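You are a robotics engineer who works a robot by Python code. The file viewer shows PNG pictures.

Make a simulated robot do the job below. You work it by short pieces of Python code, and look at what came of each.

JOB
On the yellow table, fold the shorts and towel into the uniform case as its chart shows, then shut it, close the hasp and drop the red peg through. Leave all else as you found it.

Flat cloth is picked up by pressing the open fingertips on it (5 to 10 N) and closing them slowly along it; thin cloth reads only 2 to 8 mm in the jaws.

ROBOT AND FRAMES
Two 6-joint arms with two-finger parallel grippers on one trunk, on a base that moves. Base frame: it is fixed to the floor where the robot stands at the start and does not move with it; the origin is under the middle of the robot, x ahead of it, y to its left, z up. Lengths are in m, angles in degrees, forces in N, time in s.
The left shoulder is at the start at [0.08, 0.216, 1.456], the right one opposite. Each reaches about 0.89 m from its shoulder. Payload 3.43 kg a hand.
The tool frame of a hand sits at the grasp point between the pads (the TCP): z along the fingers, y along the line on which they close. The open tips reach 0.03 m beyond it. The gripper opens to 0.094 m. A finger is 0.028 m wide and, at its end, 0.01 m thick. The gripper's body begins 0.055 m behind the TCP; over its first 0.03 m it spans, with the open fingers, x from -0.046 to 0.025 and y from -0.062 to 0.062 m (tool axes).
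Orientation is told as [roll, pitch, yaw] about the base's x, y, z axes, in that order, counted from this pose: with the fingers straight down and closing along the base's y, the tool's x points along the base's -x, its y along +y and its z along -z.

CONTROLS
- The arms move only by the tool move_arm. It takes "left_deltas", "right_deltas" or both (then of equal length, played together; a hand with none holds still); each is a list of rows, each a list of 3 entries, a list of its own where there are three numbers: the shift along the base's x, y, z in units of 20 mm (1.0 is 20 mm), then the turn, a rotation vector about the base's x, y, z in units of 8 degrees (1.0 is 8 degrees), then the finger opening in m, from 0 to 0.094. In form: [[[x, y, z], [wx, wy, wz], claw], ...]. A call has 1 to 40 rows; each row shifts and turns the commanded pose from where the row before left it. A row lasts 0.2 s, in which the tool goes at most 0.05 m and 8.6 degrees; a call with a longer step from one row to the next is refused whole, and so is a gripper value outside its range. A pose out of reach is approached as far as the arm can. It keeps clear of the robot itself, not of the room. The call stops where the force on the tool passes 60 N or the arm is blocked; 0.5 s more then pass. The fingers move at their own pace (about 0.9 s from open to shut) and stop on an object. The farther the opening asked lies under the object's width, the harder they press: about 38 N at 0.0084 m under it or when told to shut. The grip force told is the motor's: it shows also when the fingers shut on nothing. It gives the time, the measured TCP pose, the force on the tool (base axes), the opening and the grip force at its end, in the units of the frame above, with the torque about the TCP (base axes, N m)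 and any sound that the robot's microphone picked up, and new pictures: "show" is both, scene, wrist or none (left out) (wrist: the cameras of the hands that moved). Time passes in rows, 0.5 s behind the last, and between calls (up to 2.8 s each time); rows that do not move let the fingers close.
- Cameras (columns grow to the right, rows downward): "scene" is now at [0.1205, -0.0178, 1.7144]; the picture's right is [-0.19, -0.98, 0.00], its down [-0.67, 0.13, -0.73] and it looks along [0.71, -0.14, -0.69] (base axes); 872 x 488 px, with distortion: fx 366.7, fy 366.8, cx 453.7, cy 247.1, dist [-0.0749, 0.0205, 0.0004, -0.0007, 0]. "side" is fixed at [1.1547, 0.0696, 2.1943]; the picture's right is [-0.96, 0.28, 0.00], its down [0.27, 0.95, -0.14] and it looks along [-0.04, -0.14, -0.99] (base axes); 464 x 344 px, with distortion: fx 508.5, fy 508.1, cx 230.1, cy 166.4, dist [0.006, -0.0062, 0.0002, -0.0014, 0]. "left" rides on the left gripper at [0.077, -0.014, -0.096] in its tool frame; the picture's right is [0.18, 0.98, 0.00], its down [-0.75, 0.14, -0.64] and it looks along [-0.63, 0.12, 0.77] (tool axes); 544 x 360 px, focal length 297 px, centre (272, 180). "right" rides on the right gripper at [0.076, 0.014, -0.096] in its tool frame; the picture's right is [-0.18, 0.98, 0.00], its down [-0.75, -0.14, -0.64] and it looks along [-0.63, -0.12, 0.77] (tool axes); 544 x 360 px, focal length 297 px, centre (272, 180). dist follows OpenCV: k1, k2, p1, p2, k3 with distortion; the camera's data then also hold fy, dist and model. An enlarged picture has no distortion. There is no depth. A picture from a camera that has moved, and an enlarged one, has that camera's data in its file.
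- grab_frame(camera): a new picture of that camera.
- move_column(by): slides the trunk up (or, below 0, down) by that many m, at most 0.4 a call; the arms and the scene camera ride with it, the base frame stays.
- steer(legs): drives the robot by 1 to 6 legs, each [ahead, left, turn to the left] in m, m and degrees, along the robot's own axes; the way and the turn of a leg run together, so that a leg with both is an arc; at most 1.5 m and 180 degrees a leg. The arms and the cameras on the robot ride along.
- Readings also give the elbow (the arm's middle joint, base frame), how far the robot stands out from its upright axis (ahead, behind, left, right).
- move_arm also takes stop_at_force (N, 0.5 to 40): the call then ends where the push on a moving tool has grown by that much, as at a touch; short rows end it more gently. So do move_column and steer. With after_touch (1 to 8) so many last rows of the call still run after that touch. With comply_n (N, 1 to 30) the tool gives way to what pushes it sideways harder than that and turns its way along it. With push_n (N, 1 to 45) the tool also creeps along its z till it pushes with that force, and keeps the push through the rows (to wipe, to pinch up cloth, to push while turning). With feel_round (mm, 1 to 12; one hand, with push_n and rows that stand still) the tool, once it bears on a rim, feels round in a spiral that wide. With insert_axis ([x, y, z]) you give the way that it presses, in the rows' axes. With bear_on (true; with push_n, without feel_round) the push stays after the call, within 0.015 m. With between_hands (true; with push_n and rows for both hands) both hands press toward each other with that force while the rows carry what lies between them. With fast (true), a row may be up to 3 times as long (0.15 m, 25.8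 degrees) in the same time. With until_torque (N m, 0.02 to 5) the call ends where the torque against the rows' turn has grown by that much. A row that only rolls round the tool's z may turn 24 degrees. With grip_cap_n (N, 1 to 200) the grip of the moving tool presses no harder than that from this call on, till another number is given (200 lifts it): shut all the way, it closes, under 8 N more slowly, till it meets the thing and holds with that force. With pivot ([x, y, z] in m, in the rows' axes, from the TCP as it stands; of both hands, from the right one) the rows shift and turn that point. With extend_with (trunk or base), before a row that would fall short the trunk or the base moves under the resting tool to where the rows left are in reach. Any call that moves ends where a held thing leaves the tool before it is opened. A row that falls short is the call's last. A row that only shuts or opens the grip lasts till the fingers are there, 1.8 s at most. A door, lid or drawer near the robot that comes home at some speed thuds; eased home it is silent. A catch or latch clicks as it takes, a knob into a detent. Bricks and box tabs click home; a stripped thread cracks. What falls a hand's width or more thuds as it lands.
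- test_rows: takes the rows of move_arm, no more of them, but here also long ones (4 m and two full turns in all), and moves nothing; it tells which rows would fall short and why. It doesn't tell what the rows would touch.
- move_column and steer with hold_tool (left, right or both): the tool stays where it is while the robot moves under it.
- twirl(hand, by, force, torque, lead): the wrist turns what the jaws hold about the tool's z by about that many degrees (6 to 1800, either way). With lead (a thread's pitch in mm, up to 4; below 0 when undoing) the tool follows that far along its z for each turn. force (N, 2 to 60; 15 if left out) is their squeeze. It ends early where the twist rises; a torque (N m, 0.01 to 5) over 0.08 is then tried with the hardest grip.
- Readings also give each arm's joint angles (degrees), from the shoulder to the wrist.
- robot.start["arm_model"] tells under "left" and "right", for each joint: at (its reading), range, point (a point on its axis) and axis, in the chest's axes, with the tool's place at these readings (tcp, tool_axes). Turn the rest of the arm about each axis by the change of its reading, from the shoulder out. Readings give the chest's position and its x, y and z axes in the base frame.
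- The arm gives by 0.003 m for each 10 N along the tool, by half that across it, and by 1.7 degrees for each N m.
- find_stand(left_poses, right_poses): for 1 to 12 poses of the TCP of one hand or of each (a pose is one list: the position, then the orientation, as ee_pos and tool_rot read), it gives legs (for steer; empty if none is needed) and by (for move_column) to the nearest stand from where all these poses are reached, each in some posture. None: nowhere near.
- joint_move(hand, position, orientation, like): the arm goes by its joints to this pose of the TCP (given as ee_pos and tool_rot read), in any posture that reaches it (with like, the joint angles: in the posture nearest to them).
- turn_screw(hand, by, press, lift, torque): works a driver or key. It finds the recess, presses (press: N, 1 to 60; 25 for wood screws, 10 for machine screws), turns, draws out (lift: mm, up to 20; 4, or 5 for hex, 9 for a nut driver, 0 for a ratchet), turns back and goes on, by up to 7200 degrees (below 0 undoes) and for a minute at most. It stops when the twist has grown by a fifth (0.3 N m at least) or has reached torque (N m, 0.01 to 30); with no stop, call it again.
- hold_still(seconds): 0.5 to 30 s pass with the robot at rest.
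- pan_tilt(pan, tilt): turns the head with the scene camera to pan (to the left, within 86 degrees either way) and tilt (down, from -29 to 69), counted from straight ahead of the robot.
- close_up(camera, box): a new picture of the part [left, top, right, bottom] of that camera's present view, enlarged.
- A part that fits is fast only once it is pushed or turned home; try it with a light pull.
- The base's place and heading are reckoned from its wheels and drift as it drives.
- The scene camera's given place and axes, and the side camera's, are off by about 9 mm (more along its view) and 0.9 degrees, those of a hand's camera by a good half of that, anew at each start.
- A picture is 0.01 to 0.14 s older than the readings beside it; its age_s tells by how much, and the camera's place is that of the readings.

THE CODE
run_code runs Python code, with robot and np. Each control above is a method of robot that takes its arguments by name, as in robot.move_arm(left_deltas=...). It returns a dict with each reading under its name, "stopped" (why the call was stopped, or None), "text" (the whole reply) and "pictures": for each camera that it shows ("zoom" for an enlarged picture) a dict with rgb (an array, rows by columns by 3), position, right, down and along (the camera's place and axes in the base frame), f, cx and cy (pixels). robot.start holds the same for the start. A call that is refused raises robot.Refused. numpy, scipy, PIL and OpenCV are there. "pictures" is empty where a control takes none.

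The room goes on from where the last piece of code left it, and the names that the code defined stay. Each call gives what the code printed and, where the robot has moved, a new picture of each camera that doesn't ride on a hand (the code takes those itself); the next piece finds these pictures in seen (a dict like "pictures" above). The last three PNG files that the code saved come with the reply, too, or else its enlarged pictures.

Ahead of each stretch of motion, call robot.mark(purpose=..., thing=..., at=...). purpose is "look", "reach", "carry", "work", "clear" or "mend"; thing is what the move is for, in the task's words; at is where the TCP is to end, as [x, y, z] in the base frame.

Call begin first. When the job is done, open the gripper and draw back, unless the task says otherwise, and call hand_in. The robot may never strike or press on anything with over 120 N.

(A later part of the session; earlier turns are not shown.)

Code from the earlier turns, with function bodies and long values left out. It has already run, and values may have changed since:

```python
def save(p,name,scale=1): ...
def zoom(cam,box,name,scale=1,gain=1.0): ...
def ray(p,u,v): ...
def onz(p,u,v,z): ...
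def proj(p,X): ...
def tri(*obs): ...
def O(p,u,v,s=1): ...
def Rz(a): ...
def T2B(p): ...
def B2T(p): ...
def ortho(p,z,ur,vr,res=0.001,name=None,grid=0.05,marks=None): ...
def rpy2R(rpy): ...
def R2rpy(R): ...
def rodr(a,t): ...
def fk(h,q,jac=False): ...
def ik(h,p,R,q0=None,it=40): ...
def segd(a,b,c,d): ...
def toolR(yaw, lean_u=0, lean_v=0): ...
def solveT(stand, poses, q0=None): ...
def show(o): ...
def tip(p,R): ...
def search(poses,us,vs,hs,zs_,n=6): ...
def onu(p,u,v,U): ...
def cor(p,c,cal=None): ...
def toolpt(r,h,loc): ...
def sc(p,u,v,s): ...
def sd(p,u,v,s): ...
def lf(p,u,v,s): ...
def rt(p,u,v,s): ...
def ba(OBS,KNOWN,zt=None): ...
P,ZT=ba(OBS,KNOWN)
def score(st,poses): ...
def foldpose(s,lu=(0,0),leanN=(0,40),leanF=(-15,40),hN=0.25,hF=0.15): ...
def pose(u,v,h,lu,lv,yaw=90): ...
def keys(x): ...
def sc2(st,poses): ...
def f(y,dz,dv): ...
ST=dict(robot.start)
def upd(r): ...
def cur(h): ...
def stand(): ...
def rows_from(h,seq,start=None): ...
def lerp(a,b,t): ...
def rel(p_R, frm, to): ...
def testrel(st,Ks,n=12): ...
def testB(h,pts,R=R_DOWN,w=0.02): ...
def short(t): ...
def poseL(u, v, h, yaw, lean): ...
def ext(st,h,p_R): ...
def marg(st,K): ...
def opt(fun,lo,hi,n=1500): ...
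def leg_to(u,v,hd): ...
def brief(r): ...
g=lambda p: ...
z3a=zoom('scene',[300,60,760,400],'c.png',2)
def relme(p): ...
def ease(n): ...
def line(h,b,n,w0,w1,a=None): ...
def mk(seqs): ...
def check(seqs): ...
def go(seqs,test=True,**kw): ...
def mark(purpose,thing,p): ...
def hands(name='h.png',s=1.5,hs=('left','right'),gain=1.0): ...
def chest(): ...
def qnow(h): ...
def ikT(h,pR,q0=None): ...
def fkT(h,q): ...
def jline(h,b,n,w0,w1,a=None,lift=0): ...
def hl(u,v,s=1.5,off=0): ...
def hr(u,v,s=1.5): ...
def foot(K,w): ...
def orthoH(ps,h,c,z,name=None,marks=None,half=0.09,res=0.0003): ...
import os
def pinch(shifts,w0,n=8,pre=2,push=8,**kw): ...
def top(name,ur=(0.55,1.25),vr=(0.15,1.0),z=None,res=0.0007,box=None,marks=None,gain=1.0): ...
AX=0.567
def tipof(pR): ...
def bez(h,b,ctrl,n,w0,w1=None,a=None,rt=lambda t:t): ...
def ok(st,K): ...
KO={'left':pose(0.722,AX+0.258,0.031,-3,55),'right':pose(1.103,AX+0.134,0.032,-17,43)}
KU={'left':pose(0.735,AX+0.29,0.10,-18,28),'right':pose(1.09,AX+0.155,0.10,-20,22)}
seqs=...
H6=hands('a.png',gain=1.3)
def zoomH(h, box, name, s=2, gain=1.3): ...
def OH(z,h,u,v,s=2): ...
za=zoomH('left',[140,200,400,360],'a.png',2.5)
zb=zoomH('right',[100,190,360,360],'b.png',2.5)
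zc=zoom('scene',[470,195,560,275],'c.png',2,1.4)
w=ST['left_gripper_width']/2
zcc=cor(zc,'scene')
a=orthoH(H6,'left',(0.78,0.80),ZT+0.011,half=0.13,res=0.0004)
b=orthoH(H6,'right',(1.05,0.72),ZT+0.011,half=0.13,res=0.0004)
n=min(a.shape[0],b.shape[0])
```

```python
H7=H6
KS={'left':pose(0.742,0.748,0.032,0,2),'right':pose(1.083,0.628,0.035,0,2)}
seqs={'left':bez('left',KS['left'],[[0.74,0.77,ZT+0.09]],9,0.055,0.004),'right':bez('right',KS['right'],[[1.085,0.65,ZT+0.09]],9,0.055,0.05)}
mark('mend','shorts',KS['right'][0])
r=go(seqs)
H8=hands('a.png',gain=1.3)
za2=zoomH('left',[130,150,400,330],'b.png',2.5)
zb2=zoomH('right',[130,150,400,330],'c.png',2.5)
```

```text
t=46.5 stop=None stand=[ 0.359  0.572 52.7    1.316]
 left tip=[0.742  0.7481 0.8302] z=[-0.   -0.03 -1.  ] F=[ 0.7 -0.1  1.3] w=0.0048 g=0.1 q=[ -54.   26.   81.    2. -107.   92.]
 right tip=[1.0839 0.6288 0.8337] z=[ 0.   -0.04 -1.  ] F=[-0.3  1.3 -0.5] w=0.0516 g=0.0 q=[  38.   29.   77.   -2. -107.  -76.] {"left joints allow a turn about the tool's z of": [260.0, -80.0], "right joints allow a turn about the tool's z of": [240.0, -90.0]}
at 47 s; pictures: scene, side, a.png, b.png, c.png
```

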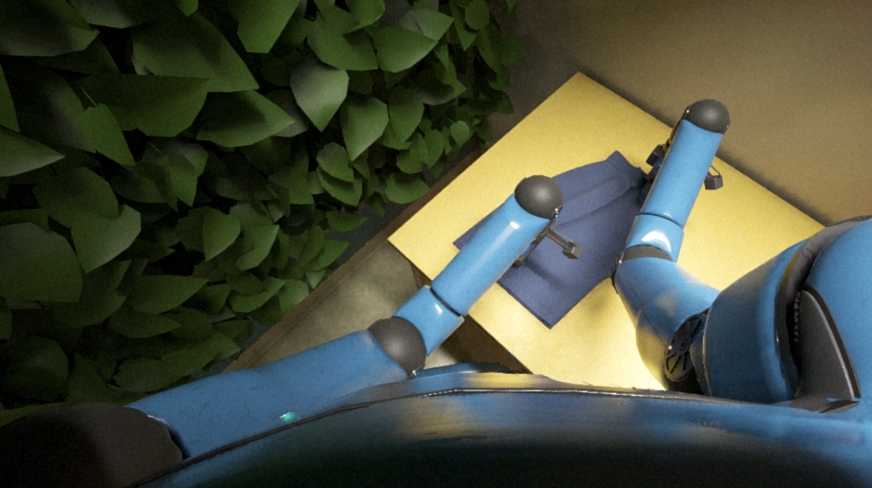

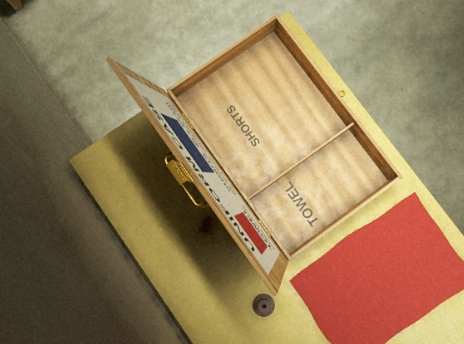

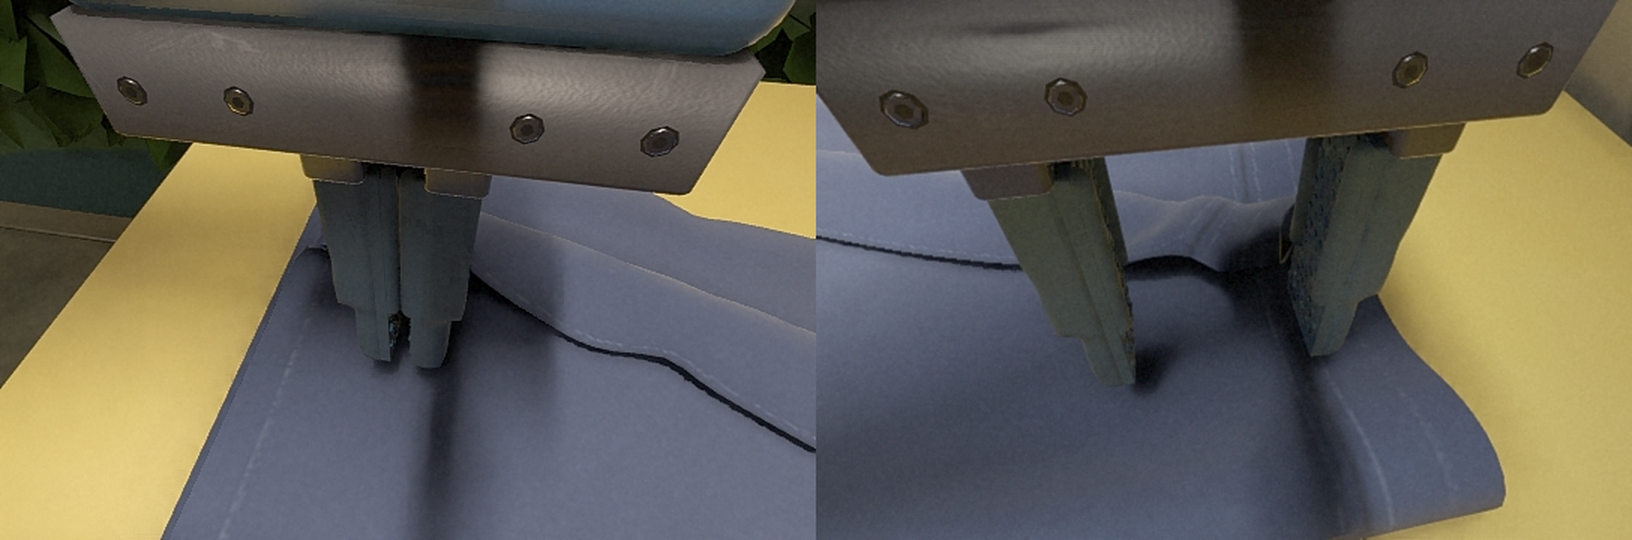

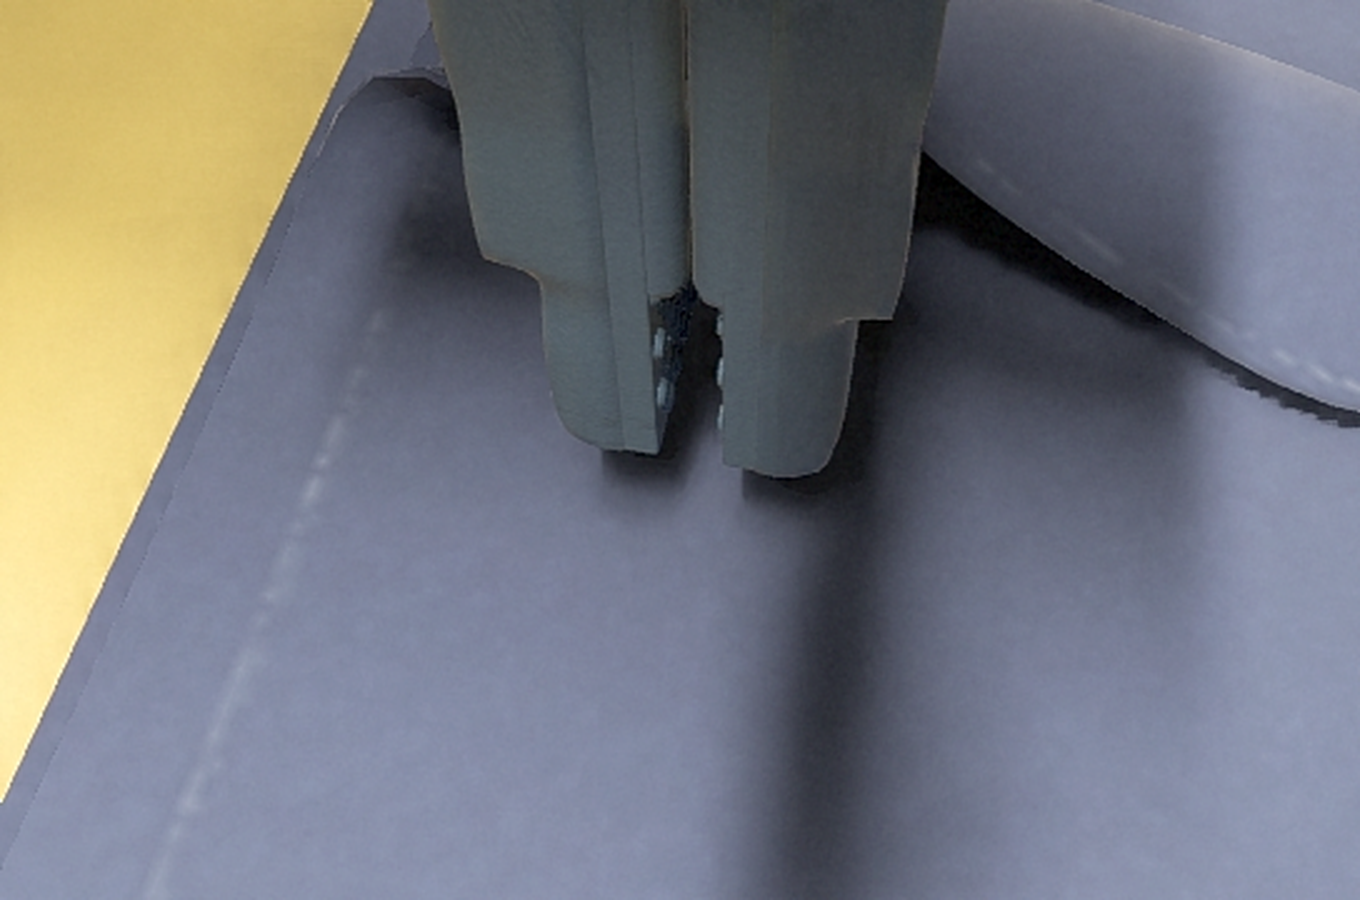

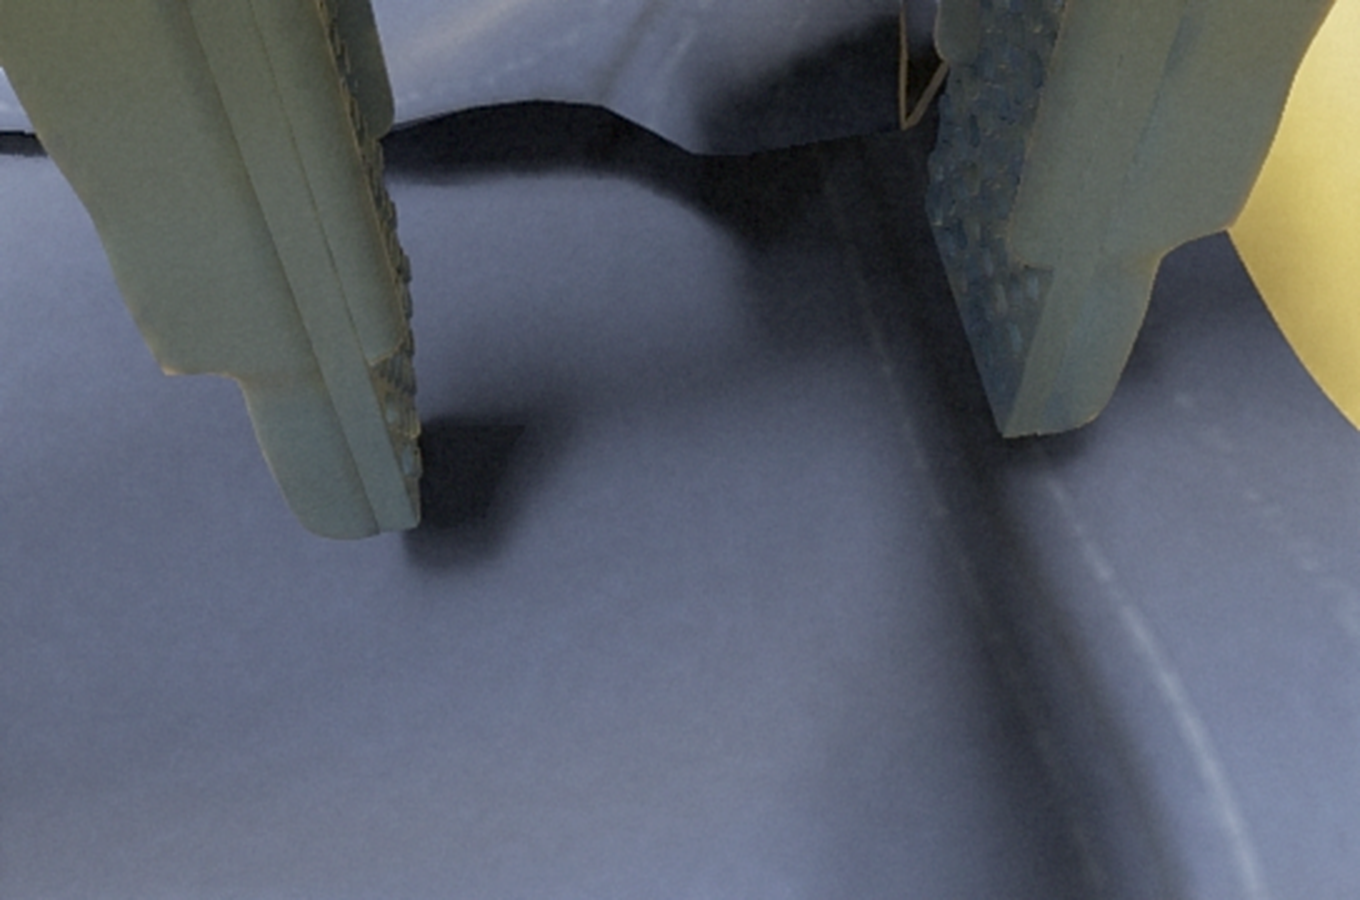

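```python
for nm,o in [('waist seam end',(OH(zb2,'right',692,153,2.5),OH(zb,'right',618,752,2.5))),('waist corner',(OH(zb2,'right',905,127,2.5),OH(zb,'right',917,892,2.5))),
 ('notch flap',((cor(H8['left'],'left'),*hl(662,358)),O(zcc,1160,430,2))),('notch low',((cor(H8['left'],'left'),*hl(695,217)),OH(za,'left',1325,335,2.5))),
 ('hem main',(OH(za2,'left',375,78,2.5),OH(za,'left',130,690,2.5)))]:
    X,e=tri(*o);print(nm,B2T(X),e)
```

```text
waist seam end [1.0843 0.6664 0.813 ] [0.0046, 0.0046]
waist corner [1.1074 0.6476 0.8383] [0.0009, 0.0009]
notch flap [0.8319 0.7612 0.8142] [0.0005, 0.0005]
notch low [0.8685 0.8548 0.7994] [0.0001, 0.0001]
hem main [0.688  0.7853 0.8194] [0.002, 0.002]
at 47 s; pictures: none, as the robot has not moved
```

```python
def poly(h,way,a=None):
    # way: list of (pose, nrows, w_end)
    a=a or cur(h);out=[];w0=ST[h+'_gripper_width']
    for b,n,w in way:
        out+=[lerp(a,b,(i+1)/n)+(w0+(w-w0)*(i+1)/n,) for i in range(n)];a=b;w0=w
    return out
seqs={'left':poly('left',[(pose(0.742,0.752,0.012,0,2),3,0.004),(pose(0.741,0.785,0.012,0,2),4,0.004),(pose(0.738,0.835,0.012,0,2),6,0.05)]),
      'right':poly('right',[(pose(1.083,0.634,0.016,-7,2),3,0.05),(pose(1.088,0.668,0.014,-4,2),4,0.05),(pose(1.097,0.718,0.012,0,2),6,0.06)])}
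r=go(seqs)
H9=hands('a.png',gain=1.3)
zp=zoom('scene',[400,100,740,350],'b.png',2,1.3)
```

```text
t=49.5 stop=None stand=[ 0.359  0.572 52.7    1.316]
 left tip=[0.7378 0.8349 0.8093] z=[ 0.01 -0.04 -1.  ] F=[-0.6  0.   1.7] w=0.0499 g=0.0 q=[ -44.   26.   78.    2. -104.   82.]
 right tip=[1.0976 0.7182 0.8103] z=[-0.   -0.03 -1.  ] F=[-1.  -0.5  1.3] w=0.0596 g=0.1 q=[ 30.  36.  60.  -2. -97. -67.] {"left joints allow a turn about the tool's z of": [250.0, -90.0], "right joints allow a turn about the tool's z of": [240.0, -100.0]}
at 50 s; pictures: scene, side, a.png, b.png
```

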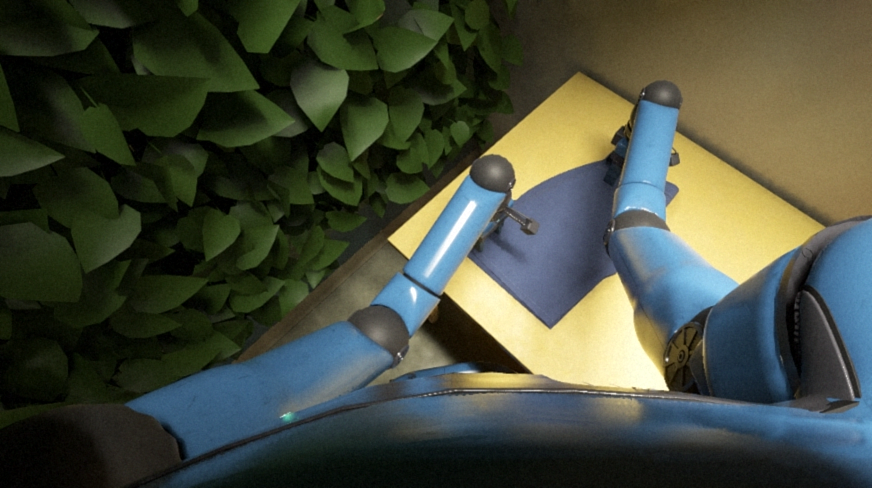

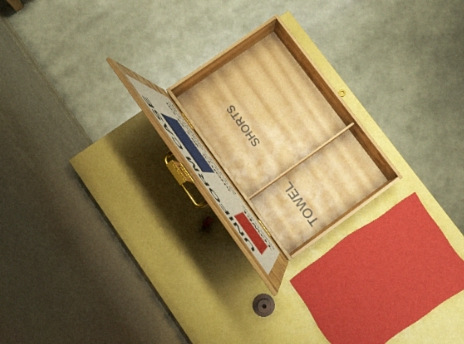

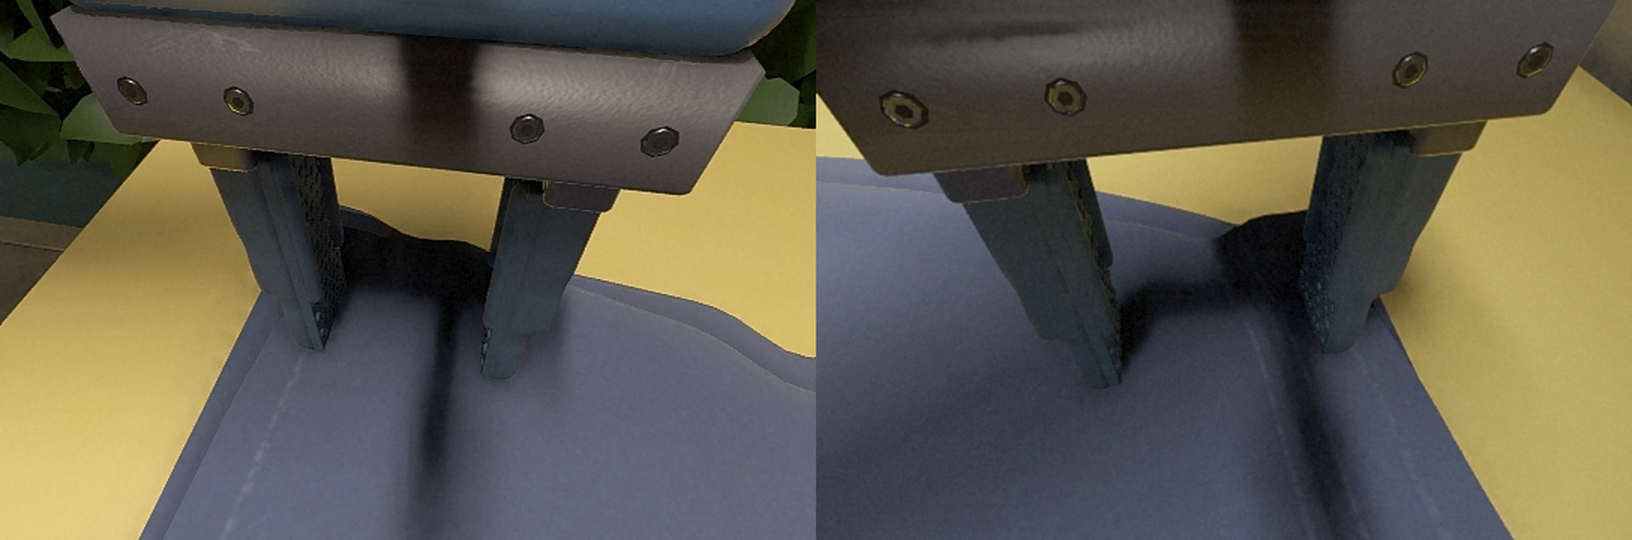

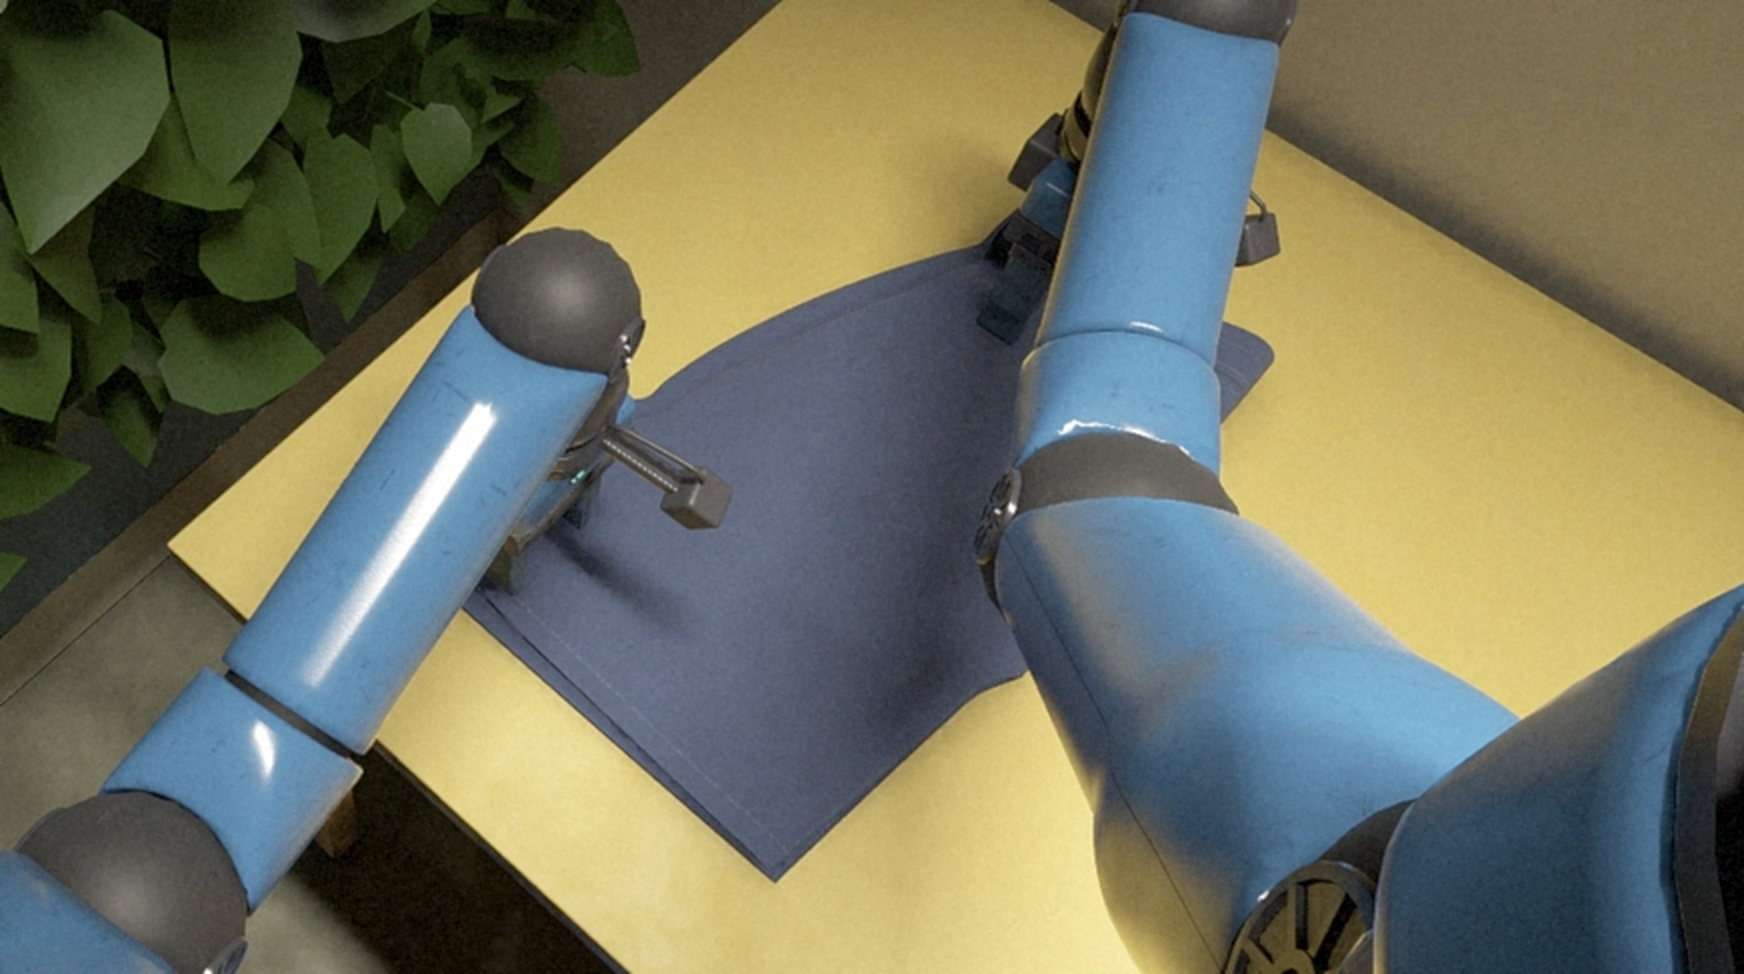

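```python
seqs={'left':poly('left',[(pose(0.735,0.885,0.012,0,2),5,0.075),(pose(0.74,0.905,0.035,-4,2),2,0.075),(pose(0.76,0.90,0.10,-14,0),4,0.075)]),
      'right':poly('right',[(pose(1.104,0.757,0.012,0,2),5,0.066),(pose(1.104,0.775,0.035,-4,2),2,0.07),(pose(1.08,0.765,0.10,-14,0),4,0.075)])}
r=go(seqs)
H9=hands('a.png',gain=1.3)
zp=zoom('scene',[400,100,740,350],'b.png',2,1.3)
_=top('c.png',gain=1.3,vr=(0.4,1.05))
```

```text
t=52.3 stop=None stand=[ 0.359  0.572 52.7    1.316]
 left tip=[0.7601 0.8997 0.8986] z=[ 0.24 -0.   -0.97] F=[0.3 1.4 0.7] w=0.0746 g=0.0 q=[ -37.   26.   93.    4. -106.   76.]
 right tip=[1.0792 0.7648 0.8977] z=[ 0.24  0.   -0.97] F=[-0.7  0.6  0.2] w=0.0755 g=0.2 q=[  22.   30.   86.   -7. -104.  -62.] {"left joints allow a turn about the tool's z of": [240.0, -90.0], "right joints allow a turn about the tool's z of": [230.0, -110.0]}
at 52 s; pictures: scene, side, a.png, b.png, c.png
```

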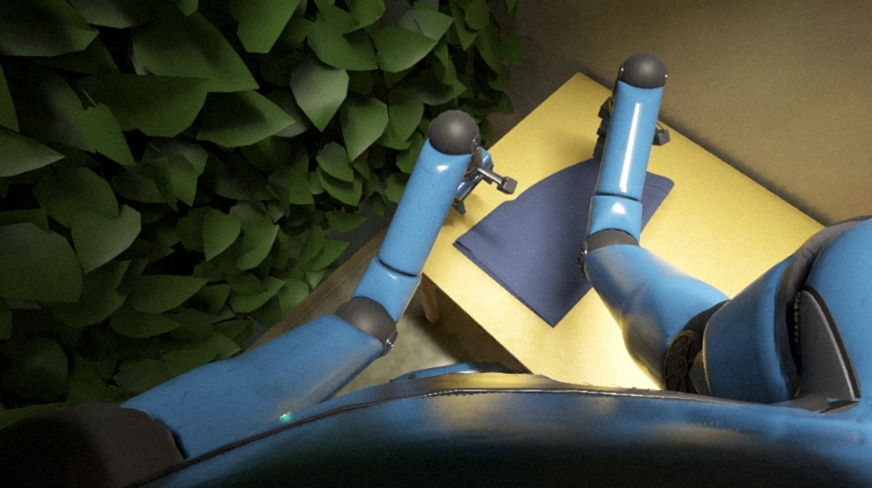

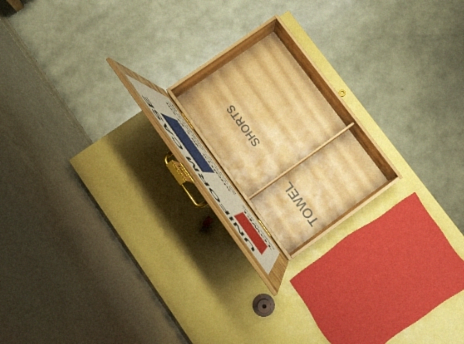

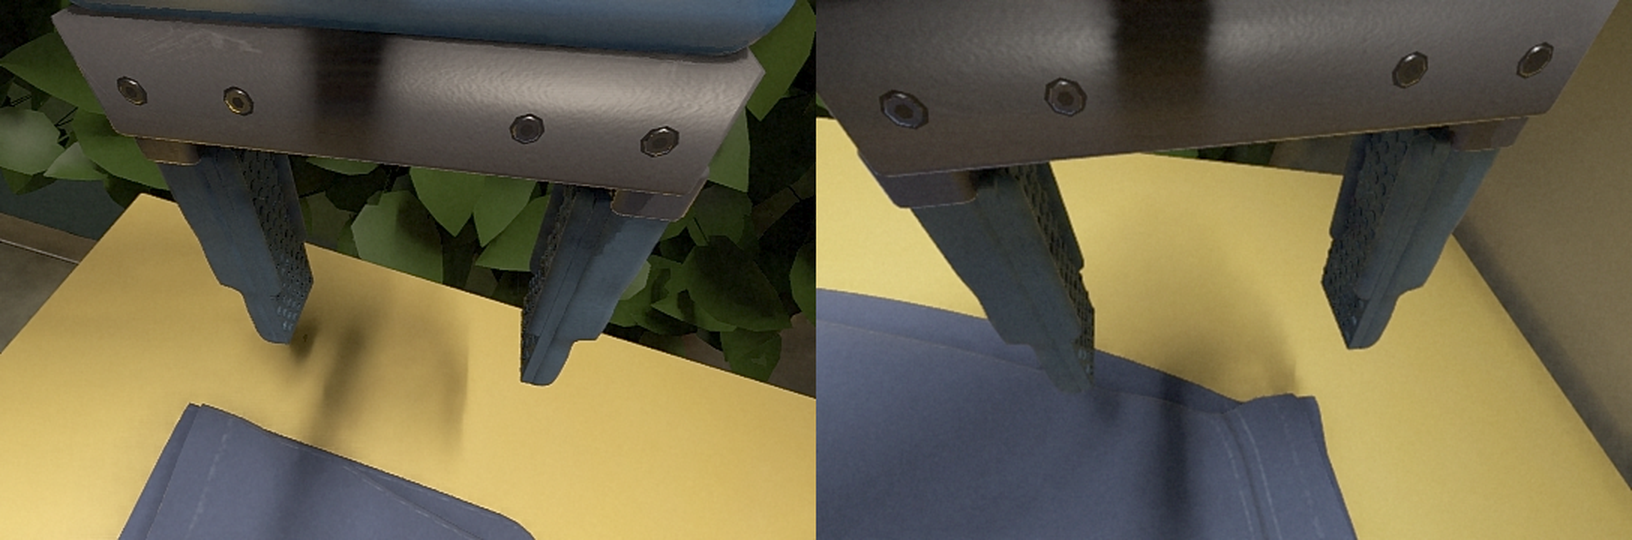

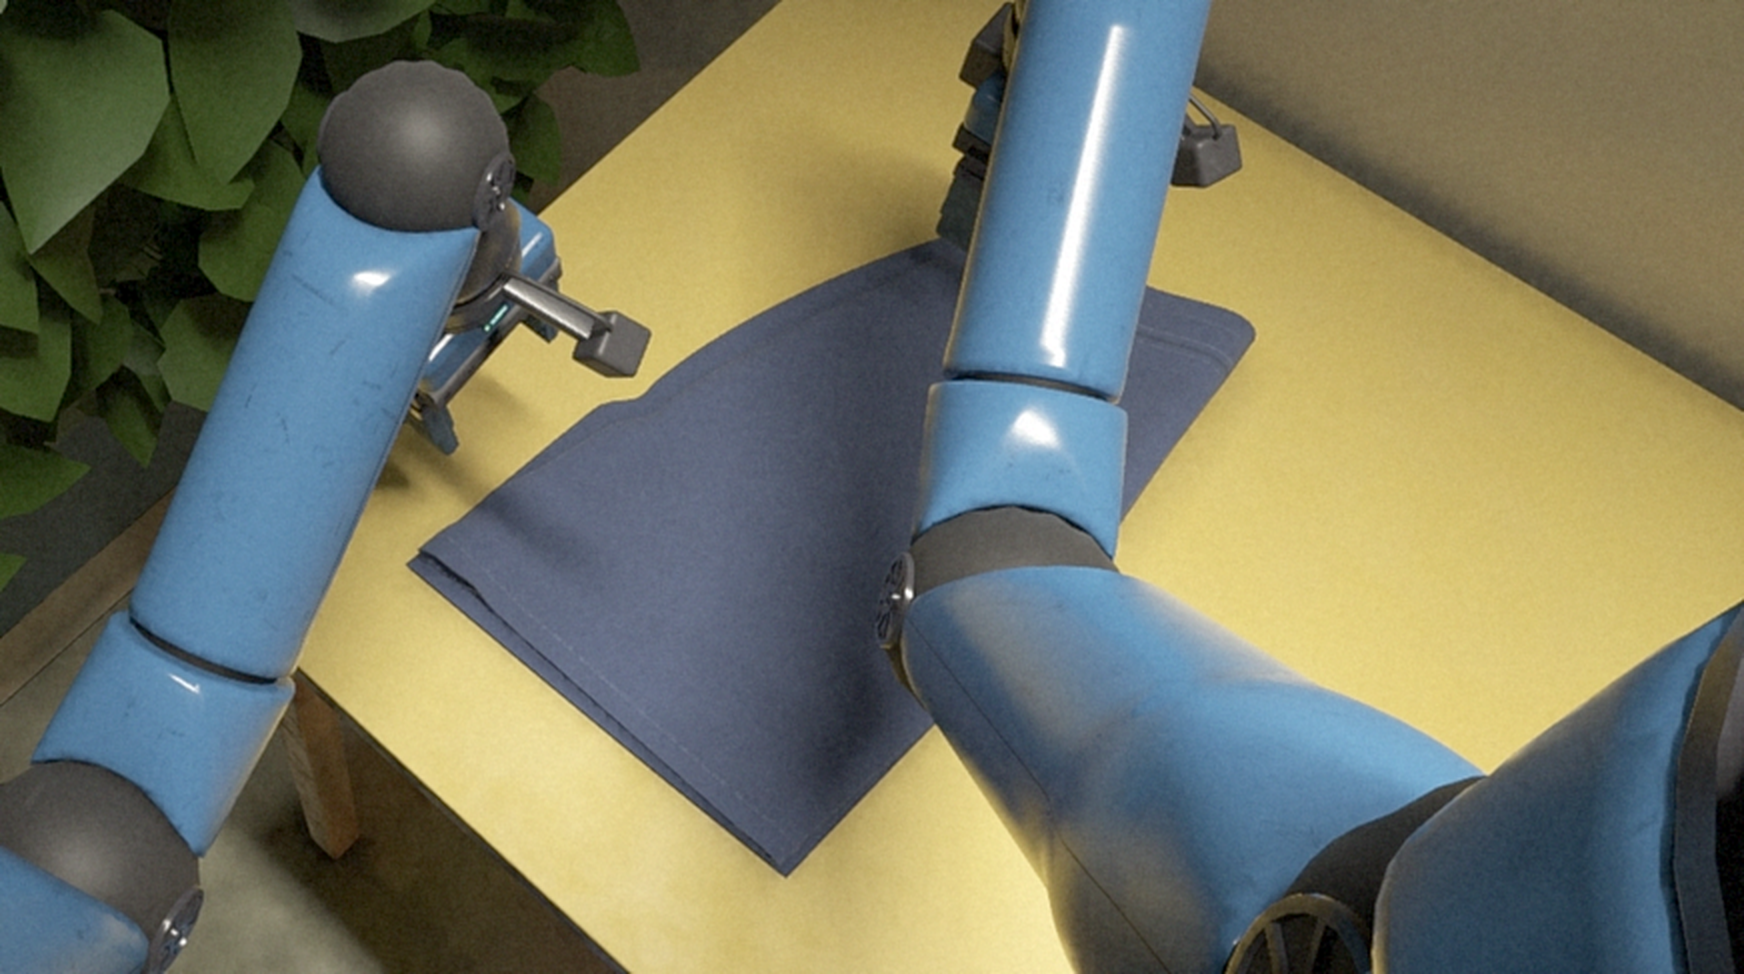

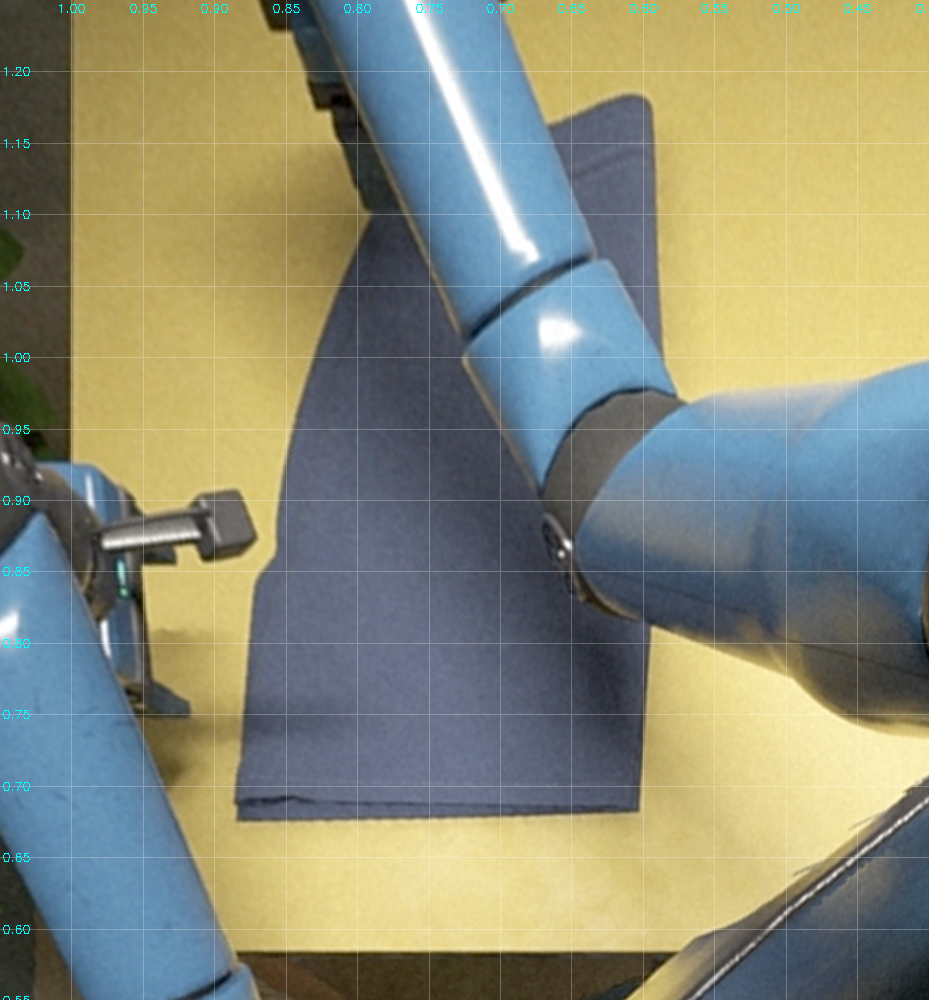

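```python
print('leg foot',B2T(onz(cor(z3a,'scene'),428/2,592/2,0)),B2T(onz(cor(zp,'scene'),340/2,857/2,0)))
print('planter',B2T(onz(cor(z3a,'scene'),130/2,540/2,0.0)))
KG={'left':pose(0.905,0.815,0.008,0,0),'right':pose(0.905,0.598,0.008,0,0)}
for stB in [(0.29,0.66,0,1.316),(0.29,0.66,0,1.38)]:
    show(solveT(stB,KG));print([round(ext(stB,h,KG[h]),3) for h in KG])
    print(short(testrel(stB,[{h:(KG[h][0]+[0,0,0.05],KG[h][1]) for h in KG},KG],10)))
KC={'left':pose(0.93,0.815,0.39,-32,0),'right':pose(0.93,0.598,0.39,-32,0)}
show(solveT((0.29,0.66,0,1.50),KC));show(solveT((0.29,0.66,0,1.45),KC))
KE={'left':pose(0.72,0.815,0.04,-15,0),'right':pose(0.72,0.598,0.04,-15,0)}
show(solveT((0.29,0.66,0,1.50),KE));show(solveT((0.29,0.66,0,1.45),KE))
```

```text
leg foot [0.6216 0.9386 0.    ] [0.6187 0.9395 0.    ]
planter [0.3058 1.4201 0.    ]
   left e0.0000 [ -6.  31.  68.   0. -99.  96.] mg 16 el [0.59 0.85 1.03] wr [0.9  0.81 1.04]
   right e0.0000 [-16.  35.  62.   0. -97. -74.] mg 18 el [0.6  0.51 1.04] wr [0.91 0.6  1.04]
   dist 0.217
[np.float64(0.605), np.float64(0.621)]
every row is in reach
   left e0.0000 [ -6.  32.  55.   0. -87.  96.] mg 28 el [0.59 0.85 1.09] wr [0.9  0.81 1.04]
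   right e0.0000 [-16.  36.  48.   0. -84. -74.] mg 31 el [0.61 0.51 1.11] wr [0.91 0.6  1.04]
   dist 0.217
[np.float64(0.637), np.float64(0.652)]
every row is in reach
   left e0.0000 [  -8.   25.  110.   -4. -103.   96.] mg 12 el [0.56 0.85 1.19] wr [0.81 0.81 1.39]
   right e0.0000 [ -19.   28.  105.  -10. -102.  -76.] mg 13 el [0.56 0.51 1.2 ] wr [0.81 0.6  1.39]
   dist 0.217
   left e0.0000 [  -8.   31.  112.   -4. -111.   95.] mg 4 el [0.58 0.85 1.16] wr [0.81 0.81 1.39]
   right e0.0000 [ -19.   33.  107.  -11. -109.  -77.] mg 6 el [0.59 0.52 1.17] wr [0.81 0.6  1.39]
   dist 0.217
   left e0.0000 [-12.  -8.  92.  -3. -69. 103.] mg 46 el [0.35 0.88 1.14] wr [0.66 0.81 1.06]
   right e0.0001 [-28.  -3.  87.  -7. -71. -60.] mg 44 el [0.38 0.45 1.14] wr [0.66 0.6  1.07]
   dist 0.217
   left e0.0000 [-12.  -9. 102.  -3. -78. 102.] mg 37 el [0.35 0.88 1.09] wr [0.66 0.81 1.06]
   right e0.0001 [-28.  -4.  97.  -7. -80. -62.] mg 35 el [0.38 0.45 1.09] wr [0.66 0.6  1.07]
   dist 0.217
at 52 s; pictures: scene, side
```

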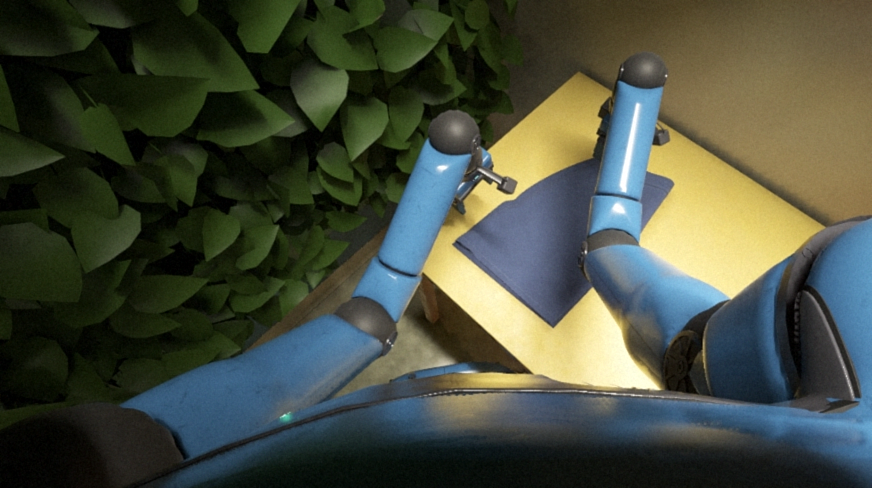

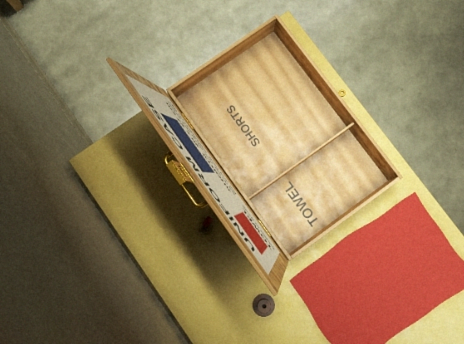

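```python
leg=leg_to(0.265,0.66,0);print(leg)
mark('reach','shorts',KG['right'][0])
r=brief(robot.steer(legs=[leg]))
zp=top('c.png',gain=1.3,vr=(0.4,1.05))
```

```text
[-0.04651874746243736, 0.1246809670097593, -52.7]
t=55.3 stop=None stand=[ 0.265  0.658 -0.4    1.316]
 left tip=[0.7679 0.5336 0.8982] z=[ 0.14 -0.19 -0.97] F=[-0.   0.5  1.8] w=0.0746 g=0.1 q=[ -37.   26.   93.    4. -106.   76.]
 right tip=[0.8513 0.1972 0.8974] z=[ 0.14 -0.19 -0.97] F=[-0.4  0.4 -2.3] w=0.0755 g=0.1 q=[  22.   30.   86.   -7. -104.  -62.]
at 55 s; pictures: scene, side, c.png
```

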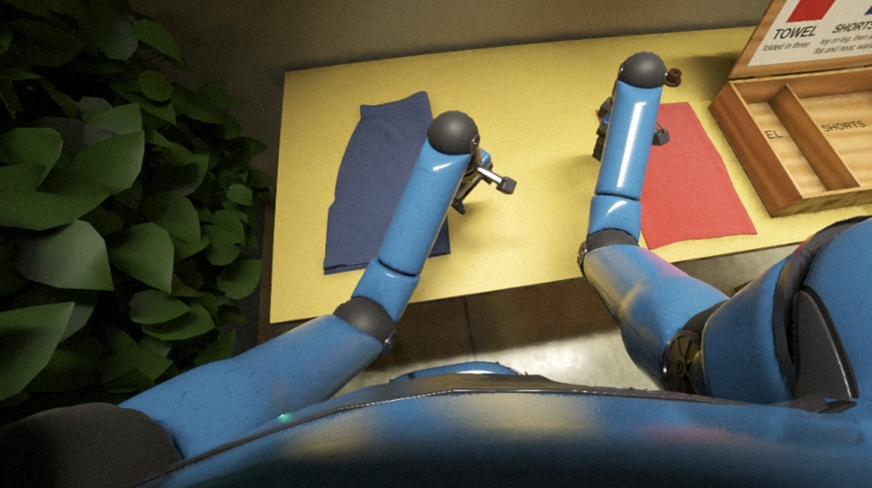

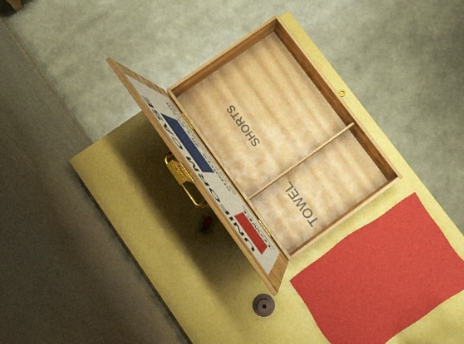

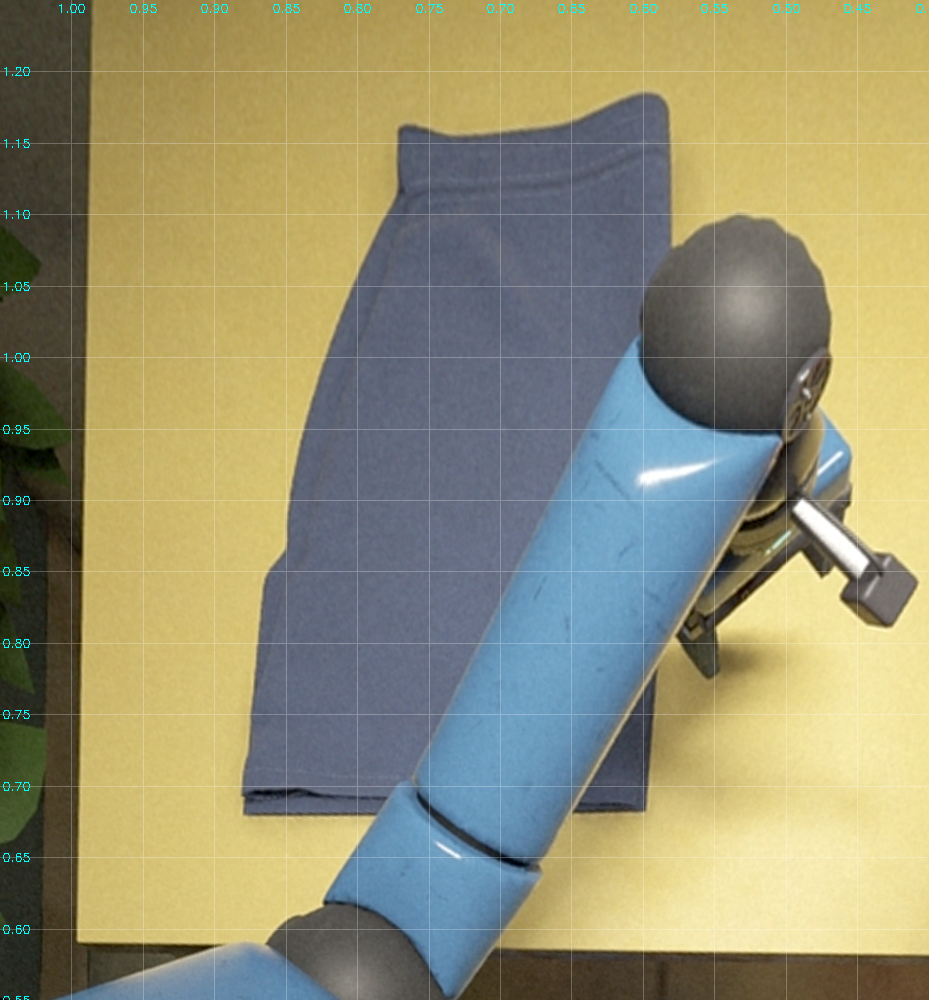

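```python
KH={'left':pose(0.905,0.808,0.04,0,0),'right':pose(0.905,0.596,0.04,0,0)}
seqs={h:jline(h,KH[h],13,0.075,0.07,lift=0.015) for h in KH}
r=go(seqs)
H10=hands('a.png',gain=1.3)
KG={h:(KH[h][0]-[0,0,0.033],KH[h][1]) for h in KH}
a=orthoH(H10,'left',(0.905,0.81),ZT+0.008,marks=foot(KG['left'],0.07));b=orthoH(H10,'right',(0.905,0.60),ZT+0.008,marks=foot(KG['right'],0.07))
os.remove('_t.png');n=min(a.shape[0],b.shape[0]);save((255*(np.concatenate([a[:n],b[:n]],1)/255.)**0.75).astype(np.uint8),'b.png')
zp=top('c.png',gain=1.3,vr=(0.4,1.05))
```

```text
t=58.4 stop=None stand=[ 0.265  0.658 -0.4    1.316]
 left tip=[0.9047 0.8088 0.8388] z=[-0.  0. -1.] F=[-0.1  0.9  1.7] w=0.0716 g=0.1 q=[  -6.   36.   66.   -0. -102.   97.]
 right tip=[0.9049 0.5965 0.838 ] z=[-0.  0. -1.] F=[ 0.3 -0.2 -0.7] w=0.0695 g=0.1 q=[-16.  40.  58.   0. -98. -75.] {"left joints allow a turn about the tool's z of": [260.0, -70.0], "right joints allow a turn about the tool's z of": [240.0, -90.0]}
at 58 s; pictures: scene, side, a.png, b.png, c.png
```

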